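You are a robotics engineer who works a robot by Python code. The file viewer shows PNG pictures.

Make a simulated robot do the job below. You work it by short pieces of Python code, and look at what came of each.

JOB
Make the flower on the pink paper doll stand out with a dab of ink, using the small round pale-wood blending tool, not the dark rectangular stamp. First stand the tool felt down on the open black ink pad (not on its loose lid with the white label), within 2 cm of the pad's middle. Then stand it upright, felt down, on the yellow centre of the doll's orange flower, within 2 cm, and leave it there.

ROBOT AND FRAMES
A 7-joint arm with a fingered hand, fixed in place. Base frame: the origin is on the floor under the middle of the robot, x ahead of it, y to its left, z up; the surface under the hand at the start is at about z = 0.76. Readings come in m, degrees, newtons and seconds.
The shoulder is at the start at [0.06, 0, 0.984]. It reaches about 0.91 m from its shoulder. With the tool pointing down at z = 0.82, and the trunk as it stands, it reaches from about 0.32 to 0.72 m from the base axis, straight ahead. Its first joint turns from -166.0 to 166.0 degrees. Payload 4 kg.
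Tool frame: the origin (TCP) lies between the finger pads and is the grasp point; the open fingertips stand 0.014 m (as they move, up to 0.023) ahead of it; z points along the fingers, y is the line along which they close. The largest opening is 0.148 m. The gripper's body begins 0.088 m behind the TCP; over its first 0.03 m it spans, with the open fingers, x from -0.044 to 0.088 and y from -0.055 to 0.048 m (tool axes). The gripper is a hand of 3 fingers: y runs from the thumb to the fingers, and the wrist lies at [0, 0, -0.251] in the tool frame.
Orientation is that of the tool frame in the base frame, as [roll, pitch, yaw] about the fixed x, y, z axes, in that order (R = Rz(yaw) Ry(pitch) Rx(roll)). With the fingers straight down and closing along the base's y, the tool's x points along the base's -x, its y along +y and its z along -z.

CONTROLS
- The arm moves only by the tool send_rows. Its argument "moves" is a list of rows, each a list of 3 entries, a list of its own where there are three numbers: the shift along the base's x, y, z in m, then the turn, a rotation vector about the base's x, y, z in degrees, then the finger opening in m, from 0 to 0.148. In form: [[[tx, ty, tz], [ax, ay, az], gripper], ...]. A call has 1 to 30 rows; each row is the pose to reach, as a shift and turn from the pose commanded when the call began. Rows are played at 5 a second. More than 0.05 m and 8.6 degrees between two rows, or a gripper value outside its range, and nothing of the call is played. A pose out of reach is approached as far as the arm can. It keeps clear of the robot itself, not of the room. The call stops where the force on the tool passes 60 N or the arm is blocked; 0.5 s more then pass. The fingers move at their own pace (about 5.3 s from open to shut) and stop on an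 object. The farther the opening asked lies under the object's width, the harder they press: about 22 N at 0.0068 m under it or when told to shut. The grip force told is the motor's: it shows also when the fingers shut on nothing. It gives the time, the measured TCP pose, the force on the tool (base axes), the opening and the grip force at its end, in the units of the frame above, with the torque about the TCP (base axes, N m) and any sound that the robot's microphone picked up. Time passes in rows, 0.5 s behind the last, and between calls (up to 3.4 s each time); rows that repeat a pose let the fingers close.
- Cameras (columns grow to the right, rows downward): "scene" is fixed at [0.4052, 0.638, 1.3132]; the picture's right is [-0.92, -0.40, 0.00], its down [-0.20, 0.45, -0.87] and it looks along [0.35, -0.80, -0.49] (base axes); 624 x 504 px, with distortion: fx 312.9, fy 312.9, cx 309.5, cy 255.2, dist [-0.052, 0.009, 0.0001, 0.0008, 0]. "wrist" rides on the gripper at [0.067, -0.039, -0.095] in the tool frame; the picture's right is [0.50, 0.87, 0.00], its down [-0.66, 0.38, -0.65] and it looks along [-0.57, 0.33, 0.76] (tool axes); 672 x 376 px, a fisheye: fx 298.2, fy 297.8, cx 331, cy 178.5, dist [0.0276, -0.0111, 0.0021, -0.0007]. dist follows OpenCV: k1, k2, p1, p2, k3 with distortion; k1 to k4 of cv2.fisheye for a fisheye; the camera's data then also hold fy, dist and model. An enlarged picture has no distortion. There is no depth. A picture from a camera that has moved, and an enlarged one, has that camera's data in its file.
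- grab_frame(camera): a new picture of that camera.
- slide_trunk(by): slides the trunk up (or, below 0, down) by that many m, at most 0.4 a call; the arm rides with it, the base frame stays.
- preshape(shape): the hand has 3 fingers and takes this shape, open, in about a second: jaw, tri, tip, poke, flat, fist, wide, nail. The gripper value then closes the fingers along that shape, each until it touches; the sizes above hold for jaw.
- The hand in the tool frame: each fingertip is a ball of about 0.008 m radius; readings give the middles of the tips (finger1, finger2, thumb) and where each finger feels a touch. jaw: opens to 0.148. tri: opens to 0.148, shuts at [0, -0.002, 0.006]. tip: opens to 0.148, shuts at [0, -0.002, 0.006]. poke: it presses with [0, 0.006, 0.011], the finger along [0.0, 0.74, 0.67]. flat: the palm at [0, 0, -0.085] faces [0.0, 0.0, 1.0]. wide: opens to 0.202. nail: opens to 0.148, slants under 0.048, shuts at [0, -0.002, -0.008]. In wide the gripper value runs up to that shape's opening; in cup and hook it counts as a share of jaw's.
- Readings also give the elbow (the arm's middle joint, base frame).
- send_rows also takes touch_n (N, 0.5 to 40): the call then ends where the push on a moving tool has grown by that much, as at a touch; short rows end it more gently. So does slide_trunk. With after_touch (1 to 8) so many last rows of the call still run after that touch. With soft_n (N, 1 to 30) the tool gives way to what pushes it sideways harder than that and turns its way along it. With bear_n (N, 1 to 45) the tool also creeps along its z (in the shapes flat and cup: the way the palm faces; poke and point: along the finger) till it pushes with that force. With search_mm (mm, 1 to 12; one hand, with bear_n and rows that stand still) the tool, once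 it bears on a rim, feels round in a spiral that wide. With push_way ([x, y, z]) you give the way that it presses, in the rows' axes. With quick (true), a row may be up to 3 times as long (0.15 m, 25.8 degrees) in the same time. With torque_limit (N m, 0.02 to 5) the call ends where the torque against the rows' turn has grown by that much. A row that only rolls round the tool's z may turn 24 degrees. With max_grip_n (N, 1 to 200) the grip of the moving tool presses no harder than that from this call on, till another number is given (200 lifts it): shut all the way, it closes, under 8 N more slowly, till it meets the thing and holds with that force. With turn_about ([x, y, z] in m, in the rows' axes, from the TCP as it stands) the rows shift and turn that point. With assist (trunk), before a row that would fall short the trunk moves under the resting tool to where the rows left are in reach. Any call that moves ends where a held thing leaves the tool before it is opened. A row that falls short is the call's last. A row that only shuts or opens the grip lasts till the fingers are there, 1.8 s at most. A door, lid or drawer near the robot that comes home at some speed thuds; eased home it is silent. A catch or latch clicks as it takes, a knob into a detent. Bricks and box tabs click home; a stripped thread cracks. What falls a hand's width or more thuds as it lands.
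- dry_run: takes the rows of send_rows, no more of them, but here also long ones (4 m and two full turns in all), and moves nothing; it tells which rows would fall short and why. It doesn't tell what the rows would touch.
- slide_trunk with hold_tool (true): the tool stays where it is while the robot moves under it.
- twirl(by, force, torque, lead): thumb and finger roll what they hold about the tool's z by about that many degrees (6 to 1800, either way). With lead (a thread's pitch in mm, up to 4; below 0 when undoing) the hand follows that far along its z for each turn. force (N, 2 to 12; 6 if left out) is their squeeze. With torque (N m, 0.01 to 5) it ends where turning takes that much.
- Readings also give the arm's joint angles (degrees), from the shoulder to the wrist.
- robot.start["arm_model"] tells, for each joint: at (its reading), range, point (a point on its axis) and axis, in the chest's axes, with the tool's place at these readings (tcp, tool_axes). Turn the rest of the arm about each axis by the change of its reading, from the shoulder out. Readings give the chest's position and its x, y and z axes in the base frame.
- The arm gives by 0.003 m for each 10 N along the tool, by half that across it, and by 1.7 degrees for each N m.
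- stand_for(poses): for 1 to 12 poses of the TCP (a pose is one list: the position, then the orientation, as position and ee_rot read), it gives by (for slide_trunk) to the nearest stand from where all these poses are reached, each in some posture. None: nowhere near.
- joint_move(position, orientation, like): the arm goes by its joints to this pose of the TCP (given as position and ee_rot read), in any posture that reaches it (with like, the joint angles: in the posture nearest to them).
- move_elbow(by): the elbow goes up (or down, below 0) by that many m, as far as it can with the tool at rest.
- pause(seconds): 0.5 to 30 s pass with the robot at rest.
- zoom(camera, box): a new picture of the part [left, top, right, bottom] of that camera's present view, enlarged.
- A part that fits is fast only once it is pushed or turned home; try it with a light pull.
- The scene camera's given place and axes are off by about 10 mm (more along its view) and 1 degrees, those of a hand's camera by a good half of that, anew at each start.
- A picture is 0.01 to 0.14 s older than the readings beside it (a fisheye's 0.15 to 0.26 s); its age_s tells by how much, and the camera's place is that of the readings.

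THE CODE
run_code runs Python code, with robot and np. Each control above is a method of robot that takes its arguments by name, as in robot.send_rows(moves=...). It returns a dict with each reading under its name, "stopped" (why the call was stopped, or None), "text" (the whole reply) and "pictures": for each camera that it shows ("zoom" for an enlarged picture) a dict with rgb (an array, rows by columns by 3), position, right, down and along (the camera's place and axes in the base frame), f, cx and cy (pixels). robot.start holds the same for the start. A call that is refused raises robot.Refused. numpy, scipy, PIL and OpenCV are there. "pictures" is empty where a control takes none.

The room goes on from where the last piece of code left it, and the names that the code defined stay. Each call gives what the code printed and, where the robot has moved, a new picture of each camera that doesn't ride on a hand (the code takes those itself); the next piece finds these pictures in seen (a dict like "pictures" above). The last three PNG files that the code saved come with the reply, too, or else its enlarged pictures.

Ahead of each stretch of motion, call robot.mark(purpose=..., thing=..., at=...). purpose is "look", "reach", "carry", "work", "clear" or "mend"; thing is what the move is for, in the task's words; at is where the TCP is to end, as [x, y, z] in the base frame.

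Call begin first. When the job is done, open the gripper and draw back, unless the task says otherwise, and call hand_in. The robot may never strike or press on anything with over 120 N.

Request:
begin()

```text
The code runs in /workdir/runs/start0.
clock: 0.0
position: [0.467, 0.0016, 1.0114]
ee_rot: [180.0, 0.0, -180.0]
ft_force: [-0.6, -0.1, 0.7]
wrist_torque: [0.02, -0.02, -0.03]
finger_gap: 0.1479
grip_force: 0.1
shape: jaw
fingertips: [[0.0707, 0.0411, 0.0061], [-0.0712, 0.0403, 0.006], [-0.0004, -0.0821, 0.0055]]
joint angles: [1.3, 8.6, 1.7, 96.5, -0.3, 74.9, -89.6]
elbow: [0.1463, -0.0026, 1.3105]
trunk travel left (down, up): [-0.419, 0.171]
chest position: [0.0002, 0.0, 0.9839]
chest axes: [[1.0, -0.0002, 0.0], [0.0002, 1.0, -0.0001], [0.0, 0.0001, 1.0]]
at 0 s; pictures: scene
```

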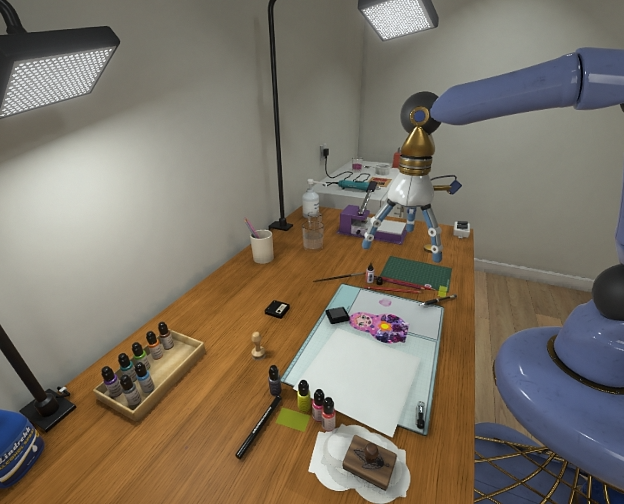

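```python
from PIL import Image
import cv2
def save(p,name):
    Image.fromarray(np.asarray(p['rgb']).astype(np.uint8)).save(name)
def info(p):
    return {k:v for k,v in p.items() if k!='rgb'}
r=robot.zoom(camera='scene',box=[230,270,430,400]); z1=r['pictures']['zoom']; save(z1,'z1.png'); print(info(z1), z1['rgb'].shape)
r=robot.grab_frame(camera='wrist'); w0=r['pictures']['wrist']; save(w0,'w0.png'); print(info(w0)); print(r['text'])
r=robot.zoom(camera='scene',box=[230,315,290,370]); z2=r['pictures']['zoom']; save(z2,'z2.png'); print(info(z2), z2['rgb'].shape)
print(robot.start.keys()); print(robot.start['arm_model']); print(info(robot.start['pictures']['scene']))
```

```text
{'position': array([0.4052, 0.638 , 1.3132]), 'right': array([-0.9172, -0.3983,  0.    ]), 'down': array([-0.197 ,  0.4537, -0.8691]), 'along': array([ 0.3462, -0.7972, -0.4947]), 'f': 960.4, 'cx': 247.7, 'cy': 2.5, 'age_s': 0.049} (503, 624, 3)
{'position': array([ 0.4031, -0.0384,  1.106 ]), 'right': array([-5.008e-01,  8.655e-01, -7.000e-04]), 'down': array([0.6551, 0.3796, 0.6533]), 'along': array([ 0.5657,  0.3267, -0.7572]), 'f': 298.2, 'cx': 331.0, 'cy': 178.5, 'fy': 297.8, 'dist': array([ 0.0276, -0.0111,  0.0021, -0.0007]), 'model': 'fisheye', 'age_s': 0.193}
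taken
{'position': array([0.4052, 0.638 , 1.3132]), 'right': array([-0.9172, -0.3983,  0.    ]), 'down': array([-0.197 ,  0.4537, -0.8691]), 'along': array([ 0.3462, -0.7972, -0.4947]), 'f': 2803.6, 'cx': 759.4, 'cy': -536.7, 'age_s': 0.049} (503, 624, 3)
dict_keys(['stopped', 'text', 'clock', 'position', 'ee_rot', 'ft_force', 'wrist_torque', 'finger_gap', 'grip_force', 'shape', 'fingertips', 'joint angles', 'elbow', 'trunk travel left (down, up)', 'chest position', 'chest axes', 'pictures', 'arm_model'])
{'at': [1.3, 8.55, 1.66, 96.54, -0.27, 74.91, -89.58], 'range': [[-164.0, 164.0], [-84.0, 118.0], [-147.0, 147.0], [2.0, 147.0], [-164.0, 164.0], [-115.0, 115.0], [-172.0, 172.0]], 'point': [[0.06, -0.0001, -0.1617], [0.06, -0.0001, 0.0002], [0.075, -0.0004, 0.1001], [0.1461, -0.001, 0.3276], [0.2555, -0.0004, 0.3359], [0.4678, 0.0011, 0.2787], [0.4678, 0.0011, 0.2087]], 'axis': [[0.0, 0.0001, -1.0], [0.0227, 0.9997, 0.0001], [0.1487, -0.0034, 0.9889], [-0.006, 1.0, 0.0044], [0.9655, 0.0069, -0.2604], [-0.0072, 1.0, -0.0001], [0.0, -0.0001, -1.0]], 'slides': [False, False, False, False, False, False, False], 'tcp': [0.4679, 0.0011, 0.028], 'tool_axes': [[-1.0, 0.0002, 0.0], [0.0002, 1.0, -0.0001], [0.0, -0.0001, -1.0]]}
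{'position': array([0.4052, 0.638 , 1.3132]), 'right': array([-0.9172, -0.3983,  0.    ]), 'down': array([-0.197 ,  0.4537, -0.8691]), 'along': array([ 0.3462, -0.7972, -0.4947]), 'f': 312.9, 'cx': 309.5, 'cy': 255.2, 'fy': 312.9, 'dist': array([-0.052 ,  0.009 ,  0.0001,  0.0008,  0.    ]), 'model': 'radial', 'age_s': 0.049}
at 0 s; pictures: z1.png, w0.png, z2.png
```

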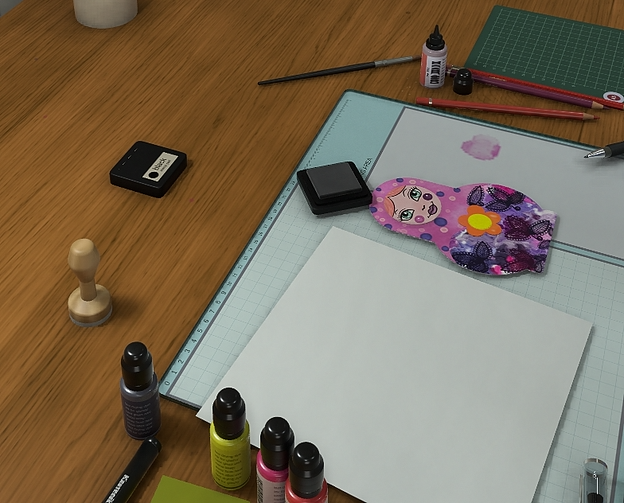

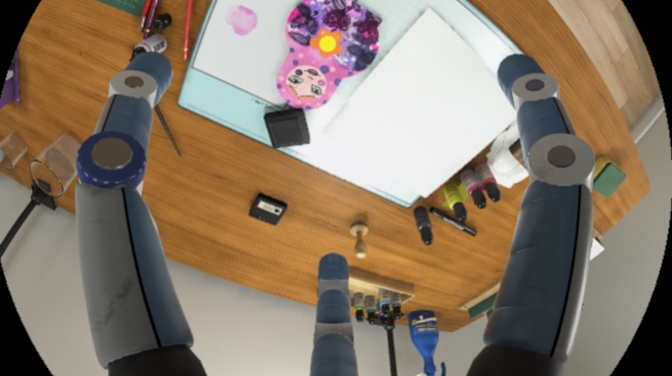

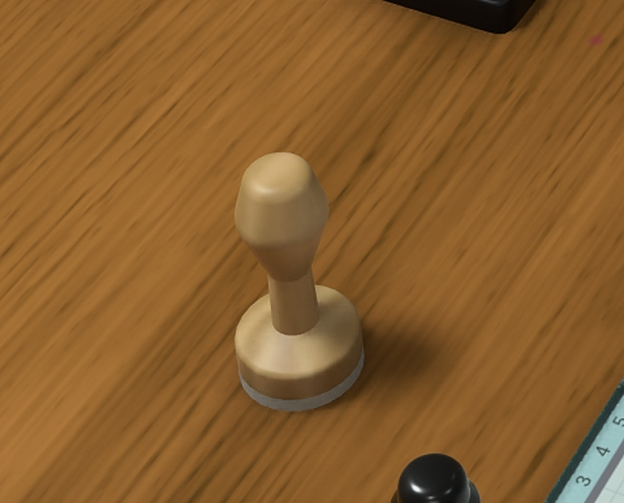

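```python
r=robot.zoom(camera='scene',box=[318,290,418,360]); z3=r['pictures']['zoom']; save(z3,'z3.png'); print(info(z3), z3['rgb'].shape)
r=robot.zoom(camera='wrist',box=[320,205,400,275]); z4=r['pictures']['zoom']; save(z4,'z4.png'); print(info(z4), z4['rgb'].shape)
r=robot.zoom(camera='wrist',box=[230,10,390,160]); z5=r['pictures']['zoom']; save(z5,'z5.png'); print(info(z5), z5['rgb'].shape)
```

```text
{'position': array([0.4052, 0.638 , 1.3132]), 'right': array([-0.9172, -0.3983,  0.    ]), 'down': array([-0.197 ,  0.4537, -0.8691]), 'along': array([ 0.3462, -0.7972, -0.4947]), 'f': 1930.8, 'cx': -52.8, 'cy': -183.0, 'age_s': 0.049} (503, 624, 3)
{'position': array([ 0.4031, -0.0384,  1.106 ]), 'right': array([-5.008e-01,  8.655e-01, -7.000e-04]), 'down': array([0.6551, 0.3796, 0.6533]), 'along': array([ 0.5657,  0.3267, -0.7572]), 'f': 2387.5, 'cx': 90.5, 'cy': -177.7, 'age_s': 0.193} (672, 672, 3)
{'position': array([ 0.4031, -0.0384,  1.106 ]), 'right': array([-5.008e-01,  8.655e-01, -7.000e-04]), 'down': array([0.6551, 0.3796, 0.6533]), 'along': array([ 0.5657,  0.3267, -0.7572]), 'f': 1091.5, 'cx': 428.5, 'cy': 727.9, 'age_s': 0.193} (672, 672, 3)
at 0 s; pictures: z3.png, z4.png, z5.png
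```

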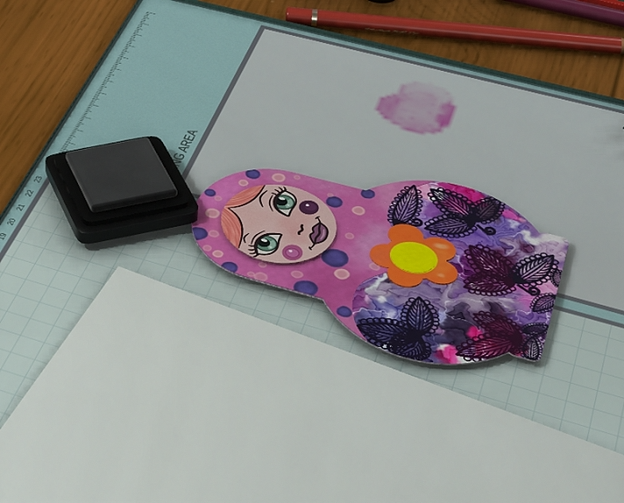

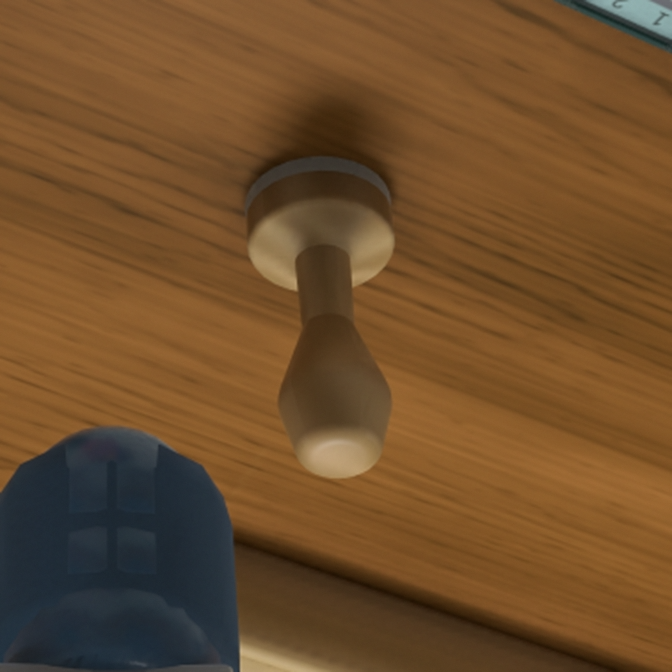

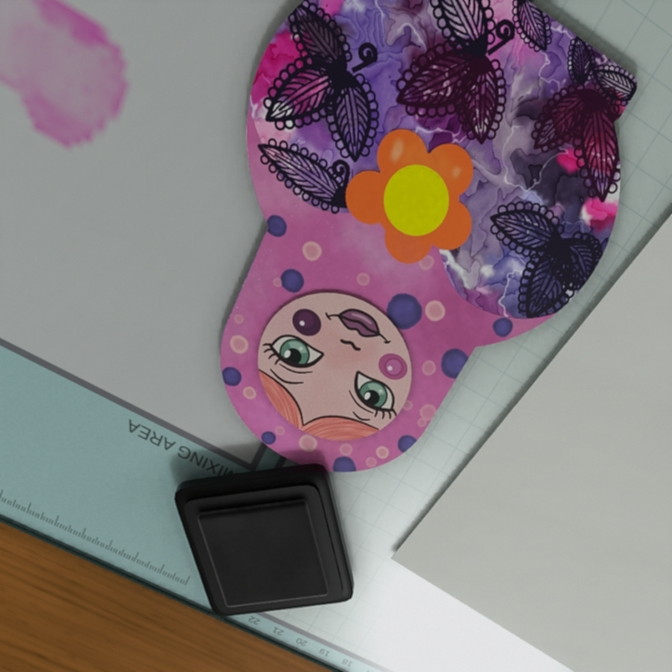

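```python
def ray(p,u,v):
    if p.get('model')=='fisheye':
        K=np.array([[p['f'],0,p['cx']],[0,p['fy'],p['cy']],[0,0,1]])
        x,y=cv2.fisheye.undistortPoints(np.array([[[u,v]]],float),K,np.array(p['dist'],float))[0,0]
    elif p.get('model')=='radial':
        K=np.array([[p['f'],0,p['cx']],[0,p['fy'],p['cy']],[0,0,1]])
        x,y=cv2.undistortPoints(np.array([[[u,v]]],float),K,np.array(p['dist'],float))[0,0]
    else:
        x=(u-p['cx'])/p['f']; y=(v-p['cy'])/p['f']
    d=x*np.array(p['right'])+y*np.array(p['down'])+np.array(p['along'])
    return np.array(p['position'],float), d/np.linalg.norm(d)
def onz(p,u,v,z):
    o,d=ray(p,u,v); return o+d*(z-o[2])/d[2]
def tri(*obs):
    A=np.zeros((3,3));b=np.zeros(3);R=[ray(*o) for o in obs]
    for o,d in R:
        M=np.eye(3)-np.outer(d,d);A+=M;b+=M@o
    X=np.linalg.solve(A,b)
    return X.round(4),[round(float(np.linalg.norm(np.cross(X-o,d))),4) for o,d in R]
def proj(p,X):
    d=np.array(X)-p['position']; z=d@p['along']
    return np.array([p['cx']+p['f']*(d@p['right'])/z, p['cy']+p['f']*(d@p['down'])/z])
print('flower',tri((z3,413,257.5),(z5,416,200.5)))
print('cheek dark',tri((z3,308.5,207),(z5,306,322)))
print('cheek pink',tri((z3,292,252.5),(z5,393,367)))
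print('paper corner',tri((z3,119,266.5),(z5,393,553)))
print('pad corners')
for a,b in [((66,152),(226,606)),((148,138),(197,513)),((178,194),(305,502)),((92,207),(337,594))]:
    pass
for a,b in [((66,152),(226,606)),((148,138),(197,513)),((178,194),(305,502)),((92,207),(337,594))]:
    print(tri((z3,*a),(z5,*b)))
print('tool top',tri((z2,279,173),(z4,338,458)))
print('tool neck base',tri((z2,296,322),(z4,323,256)))
print('tool base mid',tri((z2,302,364),(z4,319,206)))
for z in (0.755,0.76,0.765):
    print(z,onz(z2,302,364,z),onz(z4,319,206,z), onz(z3,413,257.5,z),onz(z5,416,200.5,z))
```

```text
flower (array([0.477 , 0.0051, 0.7603]), [0.008, 0.008])
cheek dark (array([ 0.5242, -0.0072,  0.7626]), [0.0083, 0.0083])
cheek pink (array([0.5234, 0.0232, 0.7625]), [0.0082, 0.0082])
paper corner (array([0.586 , 0.0571, 0.7606]), [0.0073, 0.0073])
pad corners
(array([0.6267, 0.0119, 0.7751]), [0.0082, 0.0082])
(array([ 0.5972, -0.0117,  0.7743]), [0.008, 0.008])
(array([0.5747, 0.0183, 0.7738]), [0.0086, 0.0086])
(array([0.6027, 0.0437, 0.7761]), [0.007, 0.007])
tool top (array([0.7256, 0.2102, 0.8226]), [0.008, 0.008])
tool neck base (array([0.7253, 0.211 , 0.7716]), [0.0078, 0.0078])
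tool base mid (array([0.7251, 0.2113, 0.7573]), [0.0083, 0.0083])
0.755 [0.71718529 0.21500338 0.755     ] [0.73837549 0.21480613 0.755     ] [0.4696275 0.0018268 0.755    ] [0.48649345 0.00523373 0.755     ]
0.76 [0.71439072 0.21879231 0.76      ] [0.73359949 0.2111992  0.76      ] [0.4690504  0.00752524 0.76      ] [0.48530551 0.00461217 0.76      ]
0.765 [0.71159616 0.22258125 0.765     ] [0.72882348 0.20759228 0.765     ] [0.4684733  0.01322367 0.765     ] [0.48411757 0.00399061 0.765     ]
at 0 s; pictures: none, as the robot has not moved
```

```python
from scipy.spatial.transform import Rotation as Rot
r=robot.zoom(camera='scene',box=[345,160,475,270]); z6=r['pictures']['zoom']; save(z6,'z6.png'); print(info(z6))
R0=Rot.from_euler('xyz',robot.start['ee_rot'],degrees=True); P0=np.array(robot.start['position'])
for t in robot.start['fingertips']:
    print(proj(z6,P0+R0.apply(t)))
def Rg(tilt,az,yaw):
    a=np.radians(az); ax=np.array([np.sin(a),-np.cos(a),0])
    return Rot.from_rotvec(ax*np.radians(tilt))*Rot.from_euler('z',yaw,degrees=True)*R0
for tilt in (0,8,10,12,14,16,20):
    R=Rg(tilt,17,17)
    G=np.array([0.733,0.211,0.808])
    print(tilt,R.apply([0,0,1]).round(3), robot.stand_for(poses=[list(G)+list(R.as_euler('xyz',degrees=True))])['text'])
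    print(robot.dry_run(moves=[[list(G-P0),list((R*R0.inv()).as_rotvec(degrees=True)),0.06]])['text'])
```

```text
{'position': array([0.4052, 0.638 , 1.3132]), 'right': array([-0.9172, -0.3983,  0.    ]), 'down': array([-0.197 ,  0.4537, -0.8691]), 'along': array([ 0.3462, -0.7972, -0.4947]), 'f': 1406.1, 'cx': -146.2, 'cy': 435.5, 'age_s': 0.049}
[406.65357835 433.83556343]
[ 94.7992468  374.65972579]
[285.47526778 301.43100136]
0 [-0.  0. -1.] by: None
would fall short: row 1 (row 1: the arm is stretched; short by 0.063 m and 3.0 degrees; no clear posture reaches the last pose from here; it does with the tool turned by [9.0, -29.0, 0.0] degrees about the base axes; with assist the robot looks for a place from which the rows are in reach)
fingertips at the last pose, as now bent (base frame): [[0.654, 0.229, 0.802], [0.79, 0.271, 0.802], [0.758, 0.132, 0.802]]
8 [ 0.133  0.041 -0.99 ] by: None
would fall short: row 1 (row 1: the arm is stretched; short by 0.016 m and 1.0 degrees; no clear posture reaches the last pose from here; it does with the tool turned by [4.0, -14.0, 0.0] degrees about the base axes; with assist the robot looks for a place from which the rows are in reach)
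fingertips at the last pose, as now bent (base frame): [[0.655, 0.229, 0.792], [0.79, 0.271, 0.812], [0.759, 0.132, 0.802]]
10 [ 0.166  0.051 -0.985] by: None
every row is in reach
fingertips at the last pose, as now bent (base frame): [[0.656, 0.23, 0.79], [0.79, 0.271, 0.815], [0.759, 0.132, 0.802]]
12 [ 0.199  0.061 -0.978] by: None
every row is in reach
fingertips at the last pose, as now bent (base frame): [[0.657, 0.23, 0.788], [0.79, 0.27, 0.817], [0.759, 0.133, 0.802]]
14 [ 0.231  0.071 -0.97 ] by: None
every row is in reach
fingertips at the last pose, as now bent (base frame): [[0.657, 0.23, 0.785], [0.789, 0.27, 0.82], [0.759, 0.133, 0.802]]
16 [ 0.264  0.081 -0.961] by: None
every row is in reach
fingertips at the last pose, as now bent (base frame): [[0.658, 0.23, 0.783], [0.789, 0.27, 0.822], [0.759, 0.133, 0.803]]
20 [ 0.327  0.1   -0.94 ] by: 0.0
every row is in reach
fingertips at the last pose, as now bent (base frame): [[0.66, 0.231, 0.778], [0.788, 0.27, 0.827], [0.76, 0.133, 0.803]]
at 0 s; pictures: scene, z6.png
```

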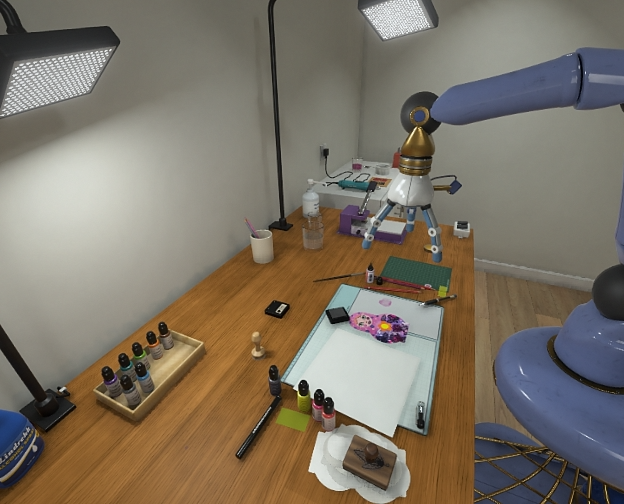

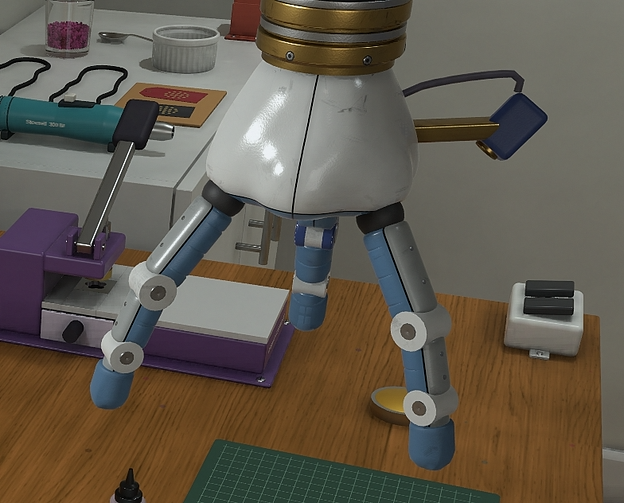

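```python
def tiles(cam,boxes):
    return [robot.zoom(camera=cam,box=b)['pictures']['zoom'] for b in boxes]
WB=[[x,y,x+130,y+130] for y in (0,110,220) for x in (160,270,380)]
W0=tiles('wrist',WB)
SB=[[x,y,x+112,y+90] for y in (250,330,410) for x in (170,270,370)]
S0=tiles('scene',SB)
tipsW=[P0+R0.apply(t) for t in robot.start['fingertips']]
F=tiles('wrist',[[110,35,200,125],[293,235,373,315],[478,35,568,125]])
ims=[]
for p,t in zip(F,[tipsW[2],tipsW[1],tipsW[0]]):
    im=p['rgb'].copy()
    for d in Rot.random(1500,random_state=0).apply([0,0,1]):
        v=(t-p['position']);v/=np.linalg.norm(v)
        d=d-(d@v)*v; d/=np.linalg.norm(d)
        q=proj(p,t+0.008*d); cv2.circle(im,(int(q[0]),int(q[1])),1,(255,0,0),-1)
    ims.append(im); print(info(p),proj(p,t))
Image.fromarray(np.hstack(ims)).save('f.png')
print('bottle',onz(z1,143,425,0.76))
```

```text
{'position': array([ 0.4031, -0.0384,  1.106 ]), 'right': array([-5.008e-01,  8.655e-01, -7.000e-04]), 'down': array([0.6551, 0.3796, 0.6533]), 'along': array([ 0.5657,  0.3267, -0.7572]), 'f': 1285.5, 'cx': 1279.0, 'cy': 875.8, 'age_s': 0.193} [383.36104538 363.07473842]
{'position': array([ 0.4031, -0.0384,  1.106 ]), 'right': array([-5.008e-01,  8.655e-01, -7.000e-04]), 'down': array([0.6551, 0.3796, 0.6533]), 'along': array([ 0.5657,  0.3267, -0.7572]), 'f': 2225.0, 'cx': 319.5, 'cy': -426.6, 'age_s': 0.193} [343.2883637  236.09241125]
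{'position': array([ 0.4031, -0.0384,  1.106 ]), 'right': array([-5.008e-01,  8.655e-01, -7.000e-04]), 'down': array([0.6551, 0.3796, 0.6533]), 'along': array([ 0.5657,  0.3267, -0.7572]), 'f': 1176.9, 'cx': -634.8, 'cy': 847.8, 'age_s': 0.193} [241.85347972 378.26606332]
bottle [0.63197517 0.28844059 0.76      ]
at 0 s; pictures: none, as the robot has not moved
```

View /workdir/runs/start0/f.png

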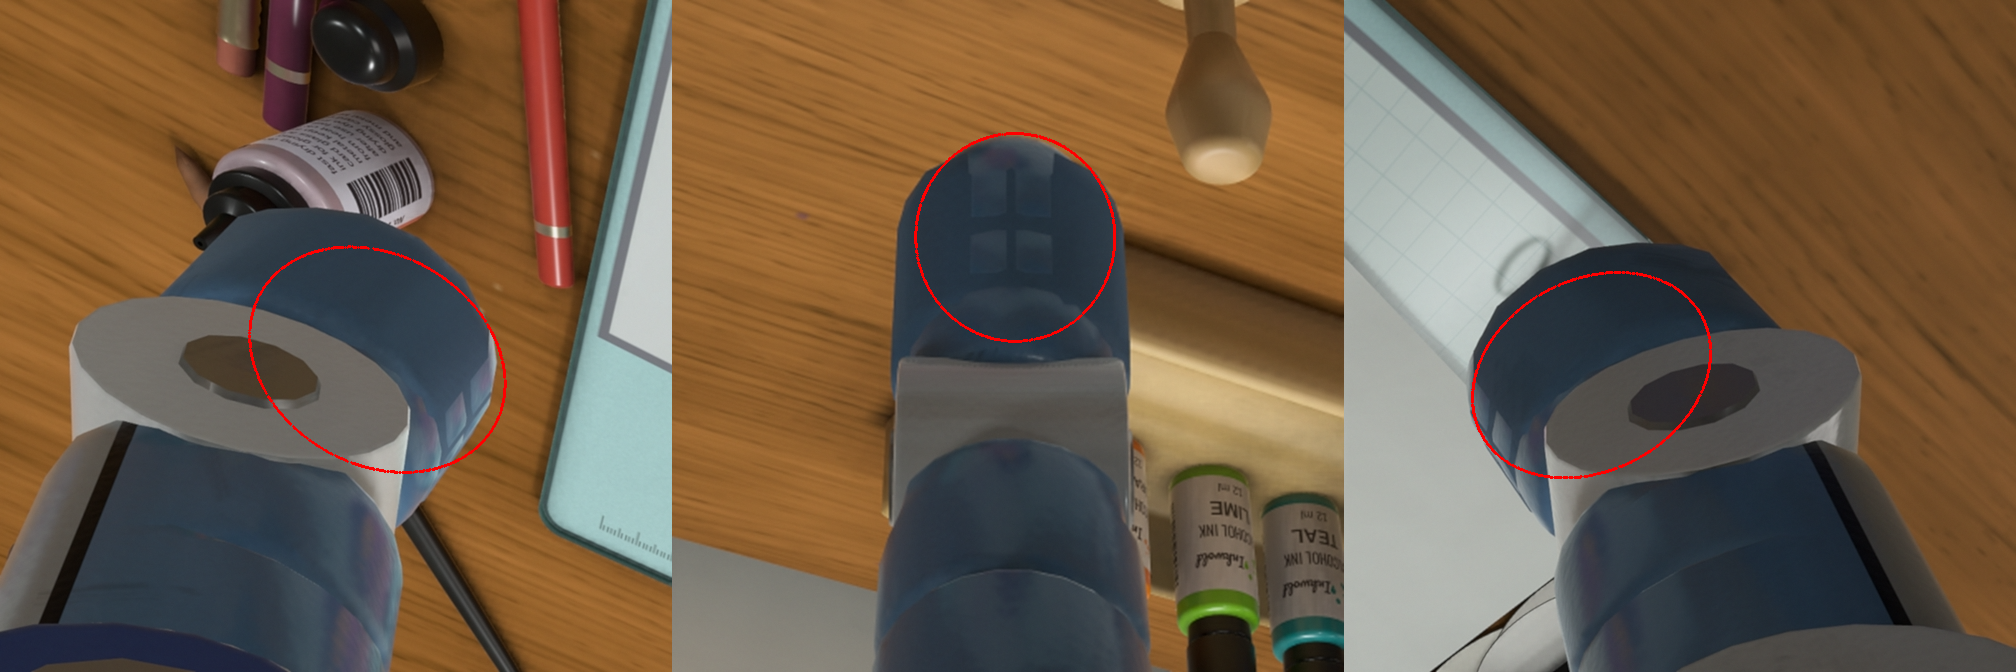

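```python
cmdP=P0.copy(); cmdR=R0; cmdG=0.148
def sm(t): return t*t*(3-2*t)
def bez(pts,s):
    pts=[np.array(p,float) for p in pts]
    while len(pts)>1: pts=[a*(1-s)+b*s for a,b in zip(pts[:-1],pts[1:])]
    return pts[0]
def rows_to(P,R,g,n,via=(),g0=None,ease=sm):
    rv=(R*cmdR.inv()).as_rotvec(degrees=True); rows=[]
    for i in range(1,n+1):
        s=ease(i/n)
        gg=g if g0 is None else g0+(g-g0)*i/n
        rows.append([[float(x) for x in bez([cmdP,*via,P],s)-cmdP],[float(x) for x in rv*s],float(gg)])
    return rows
def pose(r): return np.array(r['position']),Rot.from_euler('xyz',r['ee_rot'],degrees=True)
RG=Rg(13,17,17); zG=RG.apply([0,0,1])
G=np.array([0.733,0.211,0.808]); PRE=G-0.06*zG
rows=rows_to(PRE,RG,0.055,18,via=[PRE-0.09*zG])
d=robot.dry_run(moves=rows); print(d['text'])
if 'every row is in reach' in d['text']:
    robot.mark(purpose='reach',thing='small round pale-wood blending tool',at=[float(x) for x in G])
    r1=robot.send_rows(moves=rows); print(r1['text']); cmdP=PRE.copy(); cmdR=RG
    w1=robot.grab_frame(camera='wrist')['pictures']['wrist']; save(w1,'w1.png'); print(info(w1))
```

```text
every row is in reach
fingertips at the last pose, as now bent (base frame): [[0.644, 0.226, 0.845], [0.776, 0.267, 0.877], [0.746, 0.129, 0.861]]
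clock: 4.0
position: [0.7203, 0.2054, 0.8656]
ee_rot: [179.9, 12.8, -163.2]
ft_force: [0.6, 0.7, 0.7]
wrist_torque: [0.02, 0.04, 0.01]
finger_gap: 0.0559
grip_force: 0.1
shape: jaw
fingertips: [[0.0311, 0.0181, 0.0062], [-0.0306, 0.0177, 0.0058], [-0.0003, -0.0356, 0.0057]]
joint angles: [-14.8, 60.7, 7.9, 37.3, -7.5, 69.5, -87.0]
elbow: [0.3596, 0.0875, 1.1153]
joints allow a turn about the tool's z of: [270.0, -90.0]
trunk travel left (down, up): [-0.419, 0.171]
chest position: [0.0003, 0.0, 0.9839]
chest axes: [[1.0, 0.0, -0.0001], [0.0, 1.0, -0.0001], [0.0001, 0.0001, 1.0]]
{'position': array([0.6503, 0.1424, 0.9429]), 'right': array([-0.7157,  0.6902, -0.107 ]), 'down': array([0.3663, 0.5013, 0.7839]), 'along': array([ 0.5947,  0.5218, -0.6115]), 'f': 298.2, 'cx': 331.0, 'cy': 178.5, 'fy': 297.8, 'dist': array([ 0.0276, -0.0111,  0.0021, -0.0007]), 'model': 'fisheye', 'age_s': 0.217}
at 4 s; pictures: scene, w1.png
```

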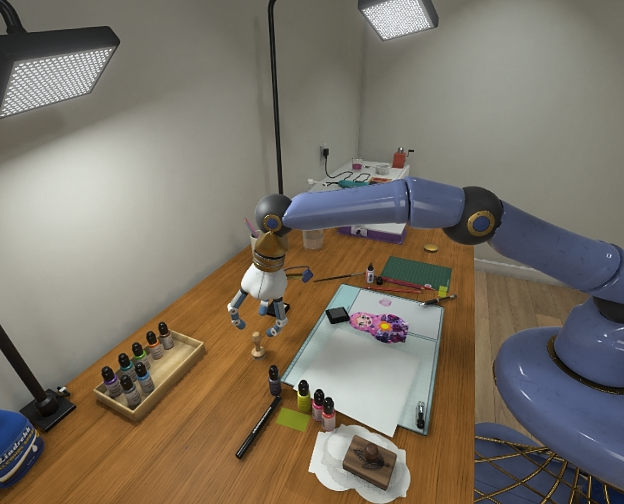

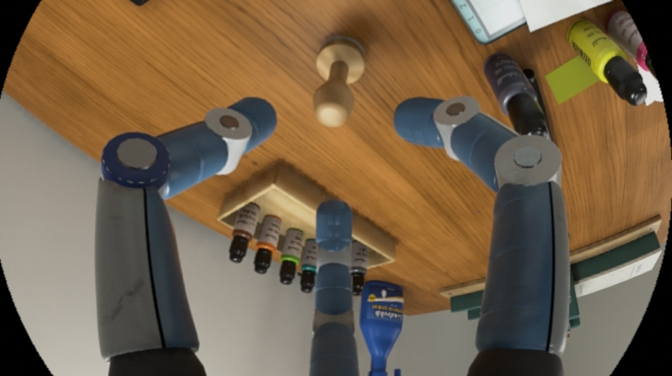

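```python
z7=robot.zoom(camera='wrist',box=[280,22,396,138])['pictures']['zoom']; save(z7,'z7.png'); print(info(z7))
z8=robot.zoom(camera='scene',box=[208,284,308,366])['pictures']['zoom']; save(z8,'z8.png'); print(info(z8))
WB1=[[x,y,x+150,y+150] for y in (0,110,220) for x in (130,260,390,500)]
W1=tiles('wrist',WB1)
w1=robot.grab_frame(camera='wrist')['pictures']['wrist']
P1,R1=pose(r1)
for t in r1['fingertips']: print(proj(z8,P1+R1.apply(t)))
```

```text
{'position': array([0.6503, 0.1424, 0.9429]), 'right': array([-0.7157,  0.6902, -0.107 ]), 'down': array([0.3663, 0.5013, 0.7839]), 'along': array([ 0.5947,  0.5218, -0.6115]), 'f': 1499.6, 'cx': 295.7, 'cy': 876.9, 'age_s': 0.217}
{'position': array([0.4052, 0.638 , 1.3132]), 'right': array([-0.9172, -0.3983,  0.    ]), 'down': array([-0.197 ,  0.4537, -0.8691]), 'along': array([ 0.3462, -0.7972, -0.4947]), 'f': 1886.6, 'cx': 626.2, 'cy': -173.5, 'age_s': 0.039}
[370.0482569  260.14239086]
[200.09797927 215.32198227]
[322.51843455 140.25795782]
at 4 s; pictures: z7.png, z8.png
```

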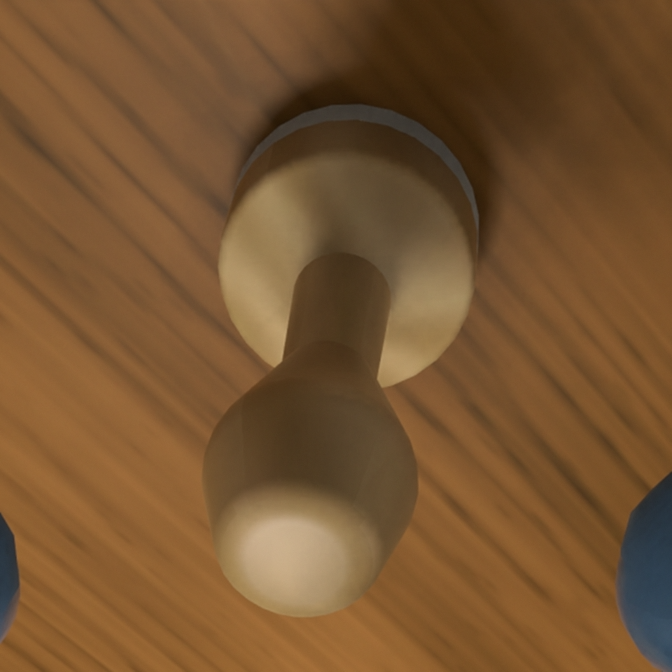

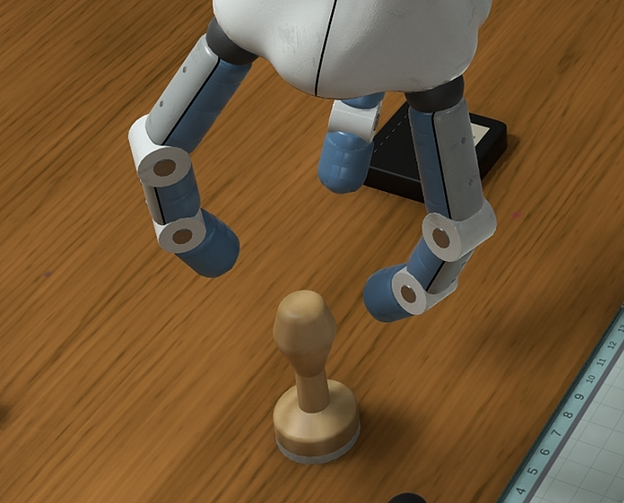

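```python
RES=0.0004; X0,Y0=0.33,-0.15; NX,NY=1400,1500
def ortho(pics,z=0.76):
    xs=X0+np.arange(NX)*RES; ys=Y0+np.arange(NY)*RES
    XX,YY=np.meshgrid(xs,ys); Pn=np.stack([XX,YY,np.full_like(XX,z)],-1)
    out=np.zeros((NY,NX,3),np.float32); wsum=np.zeros((NY,NX),np.float32)
    for p in pics:
        d=Pn-p['position']; zz=d@p['along']
        u=(p['cx']+p['f']*(d@p['right'])/zz).astype(np.float32); v=(p['cy']+p['f']*(d@p['down'])/zz).astype(np.float32)
        H,W=p['rgb'].shape[:2]
        w=np.clip(np.minimum(np.minimum(u,W-1-u),np.minimum(v,H-1-v)),0,None)*(zz>0)
        im=cv2.remap(cv2.GaussianBlur(p['rgb'],(0,0),0.8),u,v,cv2.INTER_LINEAR).astype(np.float32)
        out+=im*w[...,None]; wsum+=w
    return (out/np.maximum(wsum,1e-6)[...,None]).astype(np.uint8)
O0=ortho(W0+[z4,z5]); O1=ortho(W1+[z7]); OS=ortho(S0+[z2,z3])
Image.fromarray(np.hstack([O0,O1,OS])[::-1]).resize((2100,750)).save('o.png')
```

```text
at 4 s; pictures: none, as the robot has not moved
```

View /workdir/runs/start0/o.png

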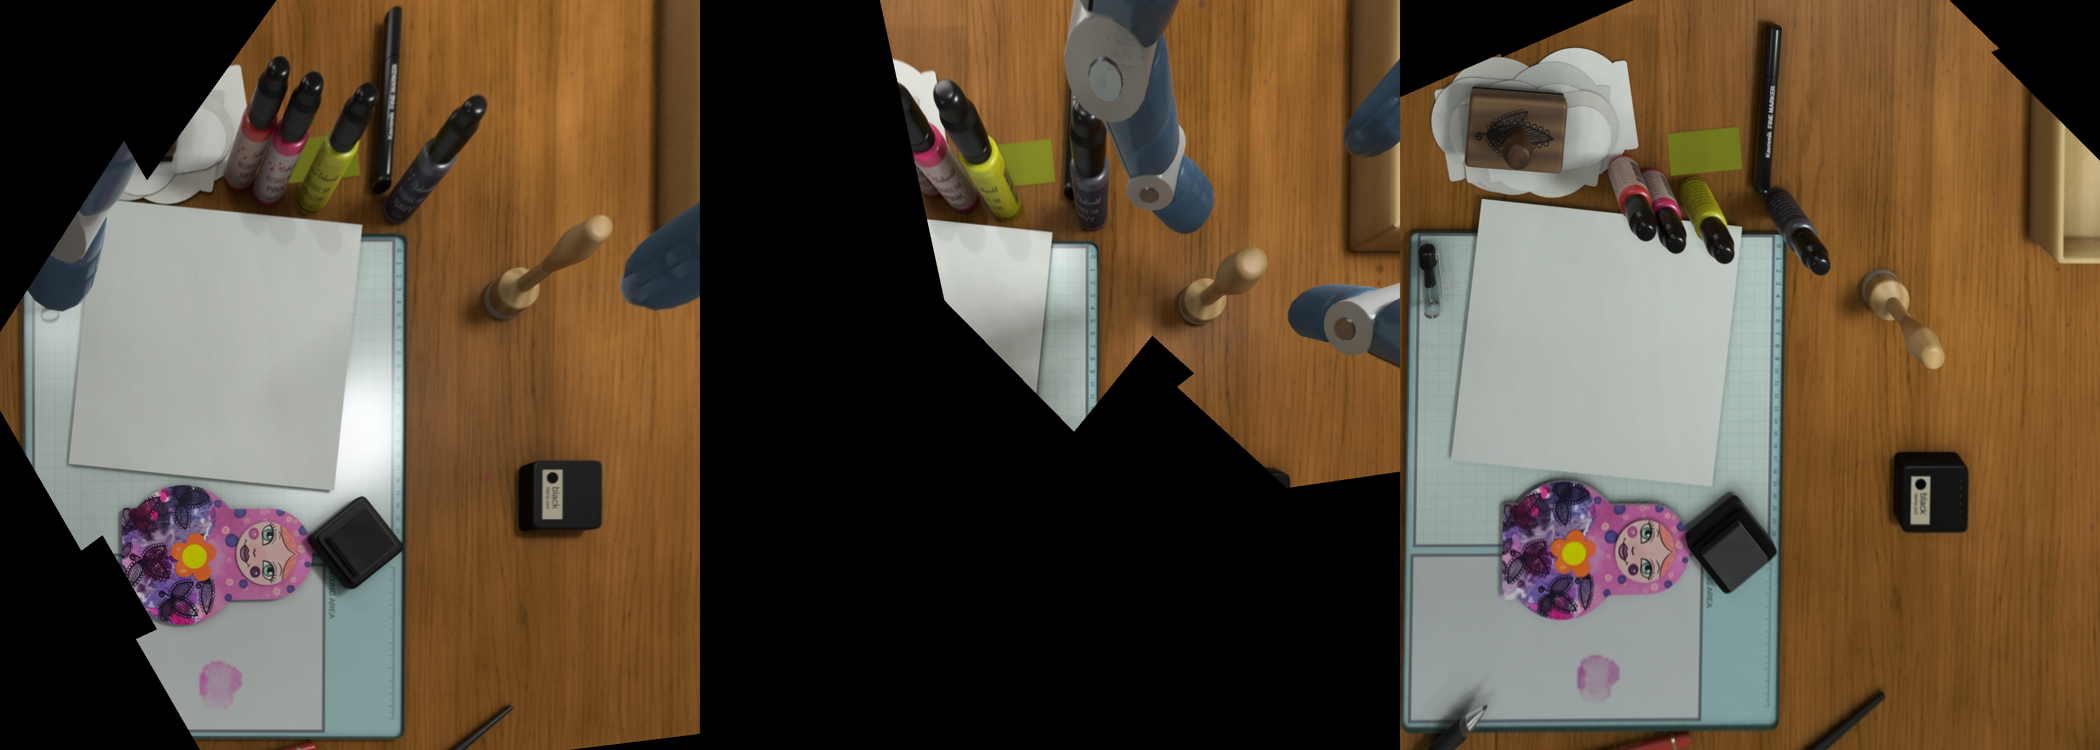

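```python
from scipy.optimize import least_squares
def hp(O):
    g=np.log(cv2.cvtColor(O,cv2.COLOR_RGB2GRAY).astype(np.float32)+10)
    return cv2.GaussianBlur(g,(0,0),1.0)-cv2.GaussianBlur(g,(0,0),6)
def wood(O):
    h=cv2.cvtColor(O,cv2.COLOR_RGB2HSV); return ((h[...,0]>8)&(h[...,0]<19)&(h[...,1]>140)&(h[...,2]>50))
def match(A,B,step=30,h=30,s=70,thr=0.7):
    a,b=hp(A),hp(B); va=A.sum(-1)>0; vb=B.sum(-1)>0; wa=wood(A); out=[]
    for y in range(h+s,NY-h-s,step):
        for x in range(h+s,NX-h-s,step):
            if not va[y-h-8:y+h+8,x-h-8:x+h+8].all() or not vb[y,x]: continue
            T=a[y-h:y+h+1,x-h:x+h+1]
            c=cv2.matchTemplate(b[y-h-s:y+h+s+1,x-h-s:x+h+s+1],T,cv2.TM_CCOEFF_NORMED)
            j,i=np.unravel_index(c.argmax(),c.shape); m=c[j,i]
            if m<thr or min(i,j)<1 or max(i,j)>=2*s: continue
            c2=c.copy(); c2[max(0,j-6):j+7,max(0,i-6):i+7]=-1
            if c2.max()>m-0.08: continue
            di=0.5*(c[j,i-1]-c[j,i+1])/(c[j,i-1]-2*m+c[j,i+1]); dj=0.5*(c[j-1,i]-c[j+1,i])/(c[j-1,i]-2*m+c[j+1,i])
            out.append([X0+x*RES,Y0+y*RES,X0+(x+i+di-s)*RES,Y0+(y+j+dj-s)*RES,m,wa[y-h-8:y+h+8,x-h-8:x+h+8].mean()>0.99])
    return np.array(out)
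M01=match(O0,O1); M0S=match(O0,OS); M1S=match(O1,OS)
for M in (M01,M0S,M1S): print(len(M),M[:,5].sum(),np.median(M[:,2:4]-M[:,:2],0))
SC=robot.start['pictures']['scene']
# camera corrections: wrist in tool frame, scene in base frame
def corr(kind,x,Rt=None):
    if kind=='w': return Rt.apply(x[0:3]), Rot.from_rotvec(Rt.apply(x[3:6]))
    return x[6:9], Rot.from_rotvec(x[9:12])
views={'0':('w',w0['position'],R0),'1':('w',w1['position'],R1),'S':('s',SC['position'],None)}
def rays(v,XY,x):
    k,o,Rt=views[v]; dt,dR=corr(k,x,Rt)
    d=np.c_[XY,np.full(len(XY),0.76)]-o; d/=np.linalg.norm(d,axis=1)[:,None]
    return o+dt,dR.apply(d)
def cam(p,x,Rt=None):
    dt,dR=corr('w' if Rt is not None else 's',x,Rt); q=dict(p)
    q['position']=p['position']+dt
    for k in ('right','down','along'): q[k]=dR.apply(p[k])
    return q
tips1=[P1+R1.apply(t) for t in r1['fingertips']]
def res(x):
    out=[]
    for (a,b),M in (('01',M01),('0S',M0S),('1S',M1S)):
        oa,da=rays(a,M[:,:2],x); ob,db=rays(b,M[:,2:4],x); w=M[:,5]>0
        pa=oa+da*((x[12]-oa[2])/da[:,2])[:,None]; pb=ob+db*((x[12]-ob[2])/db[:,2])[:,None]
        out.append(((pa-pb)[w,:2]/0.0007).ravel())
        n=np.cross(da,db); n/=np.linalg.norm(n,axis=1)[:,None]
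        out.append((n@(oa-ob))[~w]/0.0007)
    for t,uv in zip(tipsW,[(430,450),(111,392),(307,316)]): out.append((proj(cam(z6,x),t)-uv)/3)
    for t,uv in zip(tips1,[(385,299),(217,255),(341,174)]): out.append((proj(cam(z8,x),t)-uv)/3)
    for p,t,uv in zip(F,[tipsW[2],tipsW[1],tipsW[0]],[(375,360),(340,238),(241,378)]): out.append((proj(cam(p,x,R0),t)-uv)/10)
    out+= [x[0:3]/0.004,x[3:6]/0.008,x[6:9]/0.01,x[9:12]/0.017]
    return np.concatenate(out)
x0=np.zeros(13); x0[12]=0.76
sol=least_squares(res,x0,loss='soft_l1',x_scale=0.01); sol=least_squares(res,sol.x,loss='cauchy',x_scale=0.01); XC=sol.x
print(XC[:3]*1000,np.degrees(XC[3:6]),XC[6:9]*1000,np.degrees(XC[9:12]),XC[12]); rr=res(XC); print(np.median(abs(rr)),rr[-30:].round(1))
```

```text
94 48.0 [-0.00557341 -0.00591232]
261 114.0 [-0.01800083  0.0044027 ]
70 45.0 [-0.01334896  0.00961335]
[-2.86276396 -1.92019738  0.5525395 ] [0.38411055 0.27584916 0.0856075 ] [ -0.12994087 -13.67138314  -1.45846824] [-0.05877324 -0.95479294  0.70260599] 0.7590995903513693
0.21198264154198565 [ 1.3  0.7  0.6  0.3  0.4 -0.1  0.6 -0.4 -0.9 -0.8 -0.6  0.2  4.6 -0.3
  5.   1.2  5.5 -0.6 -0.7 -0.5  0.1  0.8  0.6  0.2 -0.  -1.4 -0.1 -0.1
 -1.   0.7]
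at 4 s; pictures: none, as the robot has not moved
```

```python
F1=tiles('wrist',[[215,80,295,160],[293,180,373,260],[378,80,458,160]])
DD=Rot.random(600,random_state=0).apply([0,0,1])
def ball(im,p,t,rad=0.008,col=(255,0,0)):
    for d in DD:
        v=(t-p['position']);v/=np.linalg.norm(v)
        d=d-(d@v)*v; d/=np.linalg.norm(d)
        q=proj(p,t+rad*d); cv2.circle(im,(int(round(q[0])),int(round(q[1]))),1,col,-1)
ims=[]
for p,t in zip(F1,[tips1[2],tips1[1],tips1[0]]):
    im=p['rgb'].copy(); ball(im,p,t); ball(im,cam(p,XC,R1),t,col=(0,255,0)); ims.append(im); print(p['f'],proj(p,t))
Image.fromarray(np.hstack(ims)).save('f.png')
print(R0.inv().apply(w0['position']-P0),R1.inv().apply(w1['position']-P1))
```

```text
2225.0 [371.8378027  412.78066973]
2426.0 [347.4901301  306.15051622]
2170.4 [275.28909204 399.91231039]
[ 0.0639 -0.04   -0.0946] [ 0.06597786 -0.03991433 -0.09432952]
at 4 s; pictures: none, as the robot has not moved
```

View /workdir/runs/start0/f.png

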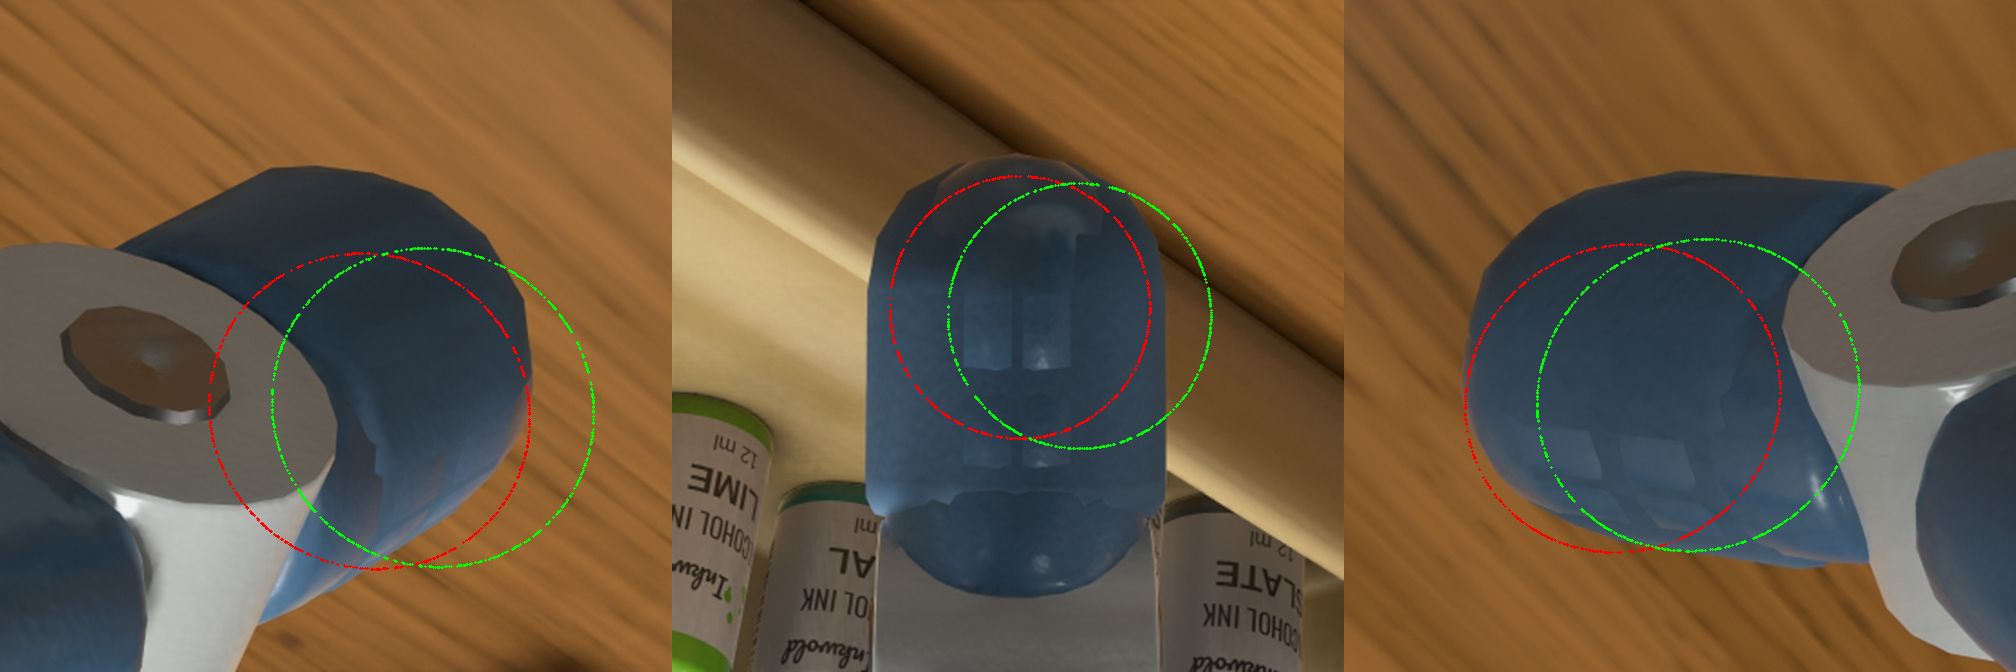

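```python
AM=robot.start['arm_model']
def fk(r):
    p=np.array(AM['tcp']); Rm=Rot.from_matrix(np.array(AM['tool_axes']).T)
    for j in range(6,-1,-1):
        a=np.array(AM['axis'][j]); a/=np.linalg.norm(a); Rj=Rot.from_rotvec(a*np.radians(r['joint angles'][j]-AM['at'][j])); o=np.array(AM['point'][j])
        p=o+Rj.apply(p-o); Rm=Rj*Rm
    C=Rot.from_matrix(np.array(r['chest axes']).T)
    return np.array(r['chest position'])+C.apply(p),C*Rm
print('fk',fk(robot.start)[0],fk(r1)[0],fk(r1)[1].as_euler('xyz',degrees=True),'cmd',cmdP)
def corr2(v,x):
    if v=='S': return x[6:9], Rot.from_rotvec(x[9:12])
    Rt=views[v][2]; k=13+6*int(v)
    return Rt.apply(x[0:3])+x[k:k+3], Rot.from_rotvec(Rt.apply(x[3:6])+x[k+3:k+6])
def rays(v,XY,x):
    o=views[v][1]; dt,dR=corr2(v,x)
    d=np.c_[XY,np.full(len(XY),0.76)]-o; d/=np.linalg.norm(d,axis=1)[:,None]
    return o+dt,dR.apply(d)
def cam2(p,x,v):
    dt,dR=corr2(v,x); q=dict(p); q['position']=p['position']+dt
    for k in ('right','down','along'): q[k]=dR.apply(p[k])
    return q
def projf(p,X):
    d=np.array(X)-p['position']; c=np.array([d@p['right'],d@p['down'],d@p['along']]); rr=np.hypot(c[0],c[1]); th=np.arctan2(rr,c[2]); k=p['dist']
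    td=th*(1+k[0]*th**2+k[1]*th**4+k[2]*th**6+k[3]*th**8)
    return np.array([p['cx']+p['f']*td*c[0]/rr,p['cy']+p['fy']*td*c[1]/rr])
e1=np.array([np.cos(np.pi/6),0.5,0]); t1=np.array([-0.5,np.cos(np.pi/6),0]); mir=np.array([-1,1,1]); e2=e1*mir; e3=np.array([0,-1.,0]); ez=np.array([0,0,1.])
def res(x,det=False):
    out=[]
    for (a,b),M in (('01',M01),('0S',M0S),('1S',M1S)):
        oa,da=rays(a,M[:,:2],x); ob,db=rays(b,M[:,2:4],x); w=M[:,5]>0
        pa=oa+da*((x[12]-oa[2])/da[:,2])[:,None]; pb=ob+db*((x[12]-ob[2])/db[:,2])[:,None]
        out.append(((pa-pb)[w,:2]/0.0005).ravel())
        n=np.cross(da,db); n/=np.linalg.norm(n,axis=1)[:,None]
        out.append((n@(oa-ob))[~w]/0.0005)
    o=np.concatenate(out); out=[np.sign(o)*np.sqrt(np.log1p(o*o))]
    T0=lambda t:P0+x[25:28]+R0.apply(t); T1=lambda t:P1+x[28:31]+R1.apply(t)
    for T,zs,ww,v,k,obs in ((T0,z6,w0,'0',33,[((407,332),(157.5,292.5),(561,156)),((417.5,408.5),(124,357.5),(534.5,85))]),(T1,z8,w1,'1',37,[((442,237),(164,167.5),(527,156)),((408,294),(181.5,235.5),(455.5,108.5))])):
        for j,(a,b,c) in enumerate(obs):
            cc=e1*x[k+2*j]+ez*x[k+2*j+1]; s=x[31+j]
            out+= [(proj(cam2(zs,x,'S'),T(cc+s*t1))-a)/1.2,(proj(cam2(zs,x,'S'),T((cc+s*t1)*mir))-b)/1.2,(projf(cam2(ww,x,v),T(cc-s*t1))-c)/1.5]
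    for p,e,uv in zip(F,[e3,e2,e1],[(375,360),(340,238),(241,378)]): out.append((proj(cam2(p,x,'0'),T0(e*0.082+ez*0.006))-uv)/[6,20])
    for p,e,uv in zip(F1,[e3,e2,e1],[(368,400),(344,290),(275,388)]): out.append((proj(cam2(p,x,'1'),T1(e*0.0357+ez*0.006))-uv)/[6,20])
    out+= [x[0:3]/0.004,x[3:6]/0.008,x[6:9]/0.01,x[9:12]/0.017,x[13:16]/0.002,x[16:19]/0.004,x[19:22]/0.002,x[22:25]/0.004,x[25:31]/0.002]
    if det: print([q.round(1).tolist() for q in out[1:]])
    return np.concatenate(out)
x0=np.zeros(41); x0[:13]=XC; x0[31:33]=0.01; x0[33:41]=[0.07,-0.045,0.082,-0.015,0.06,-0.04,0.05,-0.01]
sol=least_squares(res,x0,x_scale=0.01); X2=sol.x; rr=res(X2,True)
np.set_printoptions(precision=4,suppress=True,linewidth=160)
print(X2, np.median(abs(rr)))
for nm,a,b,c in (('top',(279,171),(338,459),(294,562)),('neck',(296,320),(323,258),(340,295)),('equator',(282,214),(335,404),(310,481)),('base',(302,364),(319,206),(356,222))):
    X,e=tri((cam2(z2,X2,'S'),*a),(cam2(z4,X2,'0'),*b),(cam2(z7,X2,'1'),*c)); print(nm,X,e,'rel. to hand',X-(P1+X2[28:31]))
```

```text
fk [0.46837741 0.00116145 1.01176972] [0.72085416 0.2058794  0.8653074 ] [ 179.87228867   12.7907696  -163.26136268] cmd [0.72009269 0.20705384 0.8664622 ]
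[[-0.0, -0.4], [-0.7, 0.5], [-0.3, 0.4], [0.7, -0.1], [0.9, 0.5], [0.2, 0.1], [-0.8, -0.0], [-0.5, -0.4], [0.1, -0.3], [0.0, -0.6], [-0.2, 0.4], [-0.1, -0.3], [-0.1, -0.0], [0.2, 0.7], [-0.5, -0.1], [-0.5, -1.4], [0.3, 0.3], [0.8, -0.6], [-0.2, 0.3, 0.1], [0.8, 0.4, -0.0], [-0.3, -0.9, 0.1], [-0.0, -1.0, 0.8], [-0.5, -0.1, 0.0], [-0.1, 0.2, -0.4], [0.5, 0.5, 0.1], [-0.4, -0.1, 0.3], [0.1, -0.3, 0.0, -0.0, 0.1, -0.1]]
[-0.001   0.0014  0.0002  0.0068  0.0036 -0.0001 -0.0034 -0.009   0.0006 -0.0002 -0.0164  0.0134  0.7583 -0.001  -0.0003  0.     -0.0003  0.0006 -0.0015
  0.001   0.001   0.0002 -0.0017 -0.0002  0.0012  0.0002 -0.0006  0.     -0.      0.0003 -0.0002  0.0091  0.0085  0.0669 -0.0469  0.0787 -0.0149  0.0594
 -0.0423  0.0506 -0.0093] 0.19024595193480115
top [0.7304 0.2071 0.8244] [0.0005, 0.0003, 0.0002] rel. to hand [ 0.0101  0.0014 -0.041 ]
neck [0.7308 0.2076 0.7733] [0.0002, 0.0002, 0.0003] rel. to hand [ 0.0105  0.0019 -0.0921]
equator [0.7307 0.2078 0.8105] [0.0005, 0.0005, 0.0002] rel. to hand [ 0.0104  0.0021 -0.0549]
base [0.7303 0.2076 0.7581] [0.0003, 0.0007, 0.0008] rel. to hand [ 0.01    0.0019 -0.1073]
at 4 s; pictures: none, as the robot has not moved
```

```python
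TB=np.array([0.7306,0.2077,0.7583])
prof=[(0,0.0163),(0.003,0.0163),(0.011,0.0165),(0.015,0.0058),(0.034,0.0058),(0.052,0.0115),(0.063,0.009),(0.066,0.006)]
def rings(p,B,ax=np.array([0,0,1.])):
    im=p['rgb'].copy(); a=np.cross(ax,[0,1,0]); a/=np.linalg.norm(a); b=np.cross(ax,a)
    for h,rad in prof:
        for t in np.linspace(0,2*np.pi,50):
            q=proj(p,B+h*ax+rad*(a*np.cos(t)+b*np.sin(t))); cv2.circle(im,(int(round(q[0])),int(round(q[1]))),1,(0,255,255),-1)
    return im
ims=[rings(cam2(z2,X2,'S'),TB),rings(cam2(z4,X2,'0'),TB),rings(cam2(z7,X2,'1'),TB)]
ims[0]=cv2.resize(ims[0][110:446,130:466],(672,672))
Image.fromarray(np.hstack(ims)).save('f.png')
c3,c5=cam2(z3,X2,'S'),cam2(z5,X2,'0')
FL=tri((c3,413,257.5),(c5,416,200.5)); print('flower',FL); FL=FL[0]
pc=[tri((c3,*a),(c5,*b)) for a,b in [((66,152),(226,606)),((148,138),(197,513)),((178,192),(306,503)),((92,207),(335,595))]]
print(pc); PAD=np.mean([p[0] for p in pc],0); print('pad',PAD)
print('paper corner',tri((c3,119,266.5),(c5,393,553)))
```

```text
flower (array([0.4827, 0.0025, 0.7646]), [0.0, 0.0])
[(array([0.6333, 0.0089, 0.7764]), [0.0, 0.0]), (array([ 0.6037, -0.0146,  0.7759]), [0.0002, 0.0002]), (array([0.5804, 0.0157, 0.7772]), [0.0003, 0.0003]), (array([0.6089, 0.0405, 0.7781]), [0.0007, 0.0007])]
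pad [0.6066 0.0126 0.7769]
paper corner (array([0.5916, 0.0541, 0.763 ]), [0.0008, 0.0008])
at 4 s; pictures: none, as the robot has not moved
```

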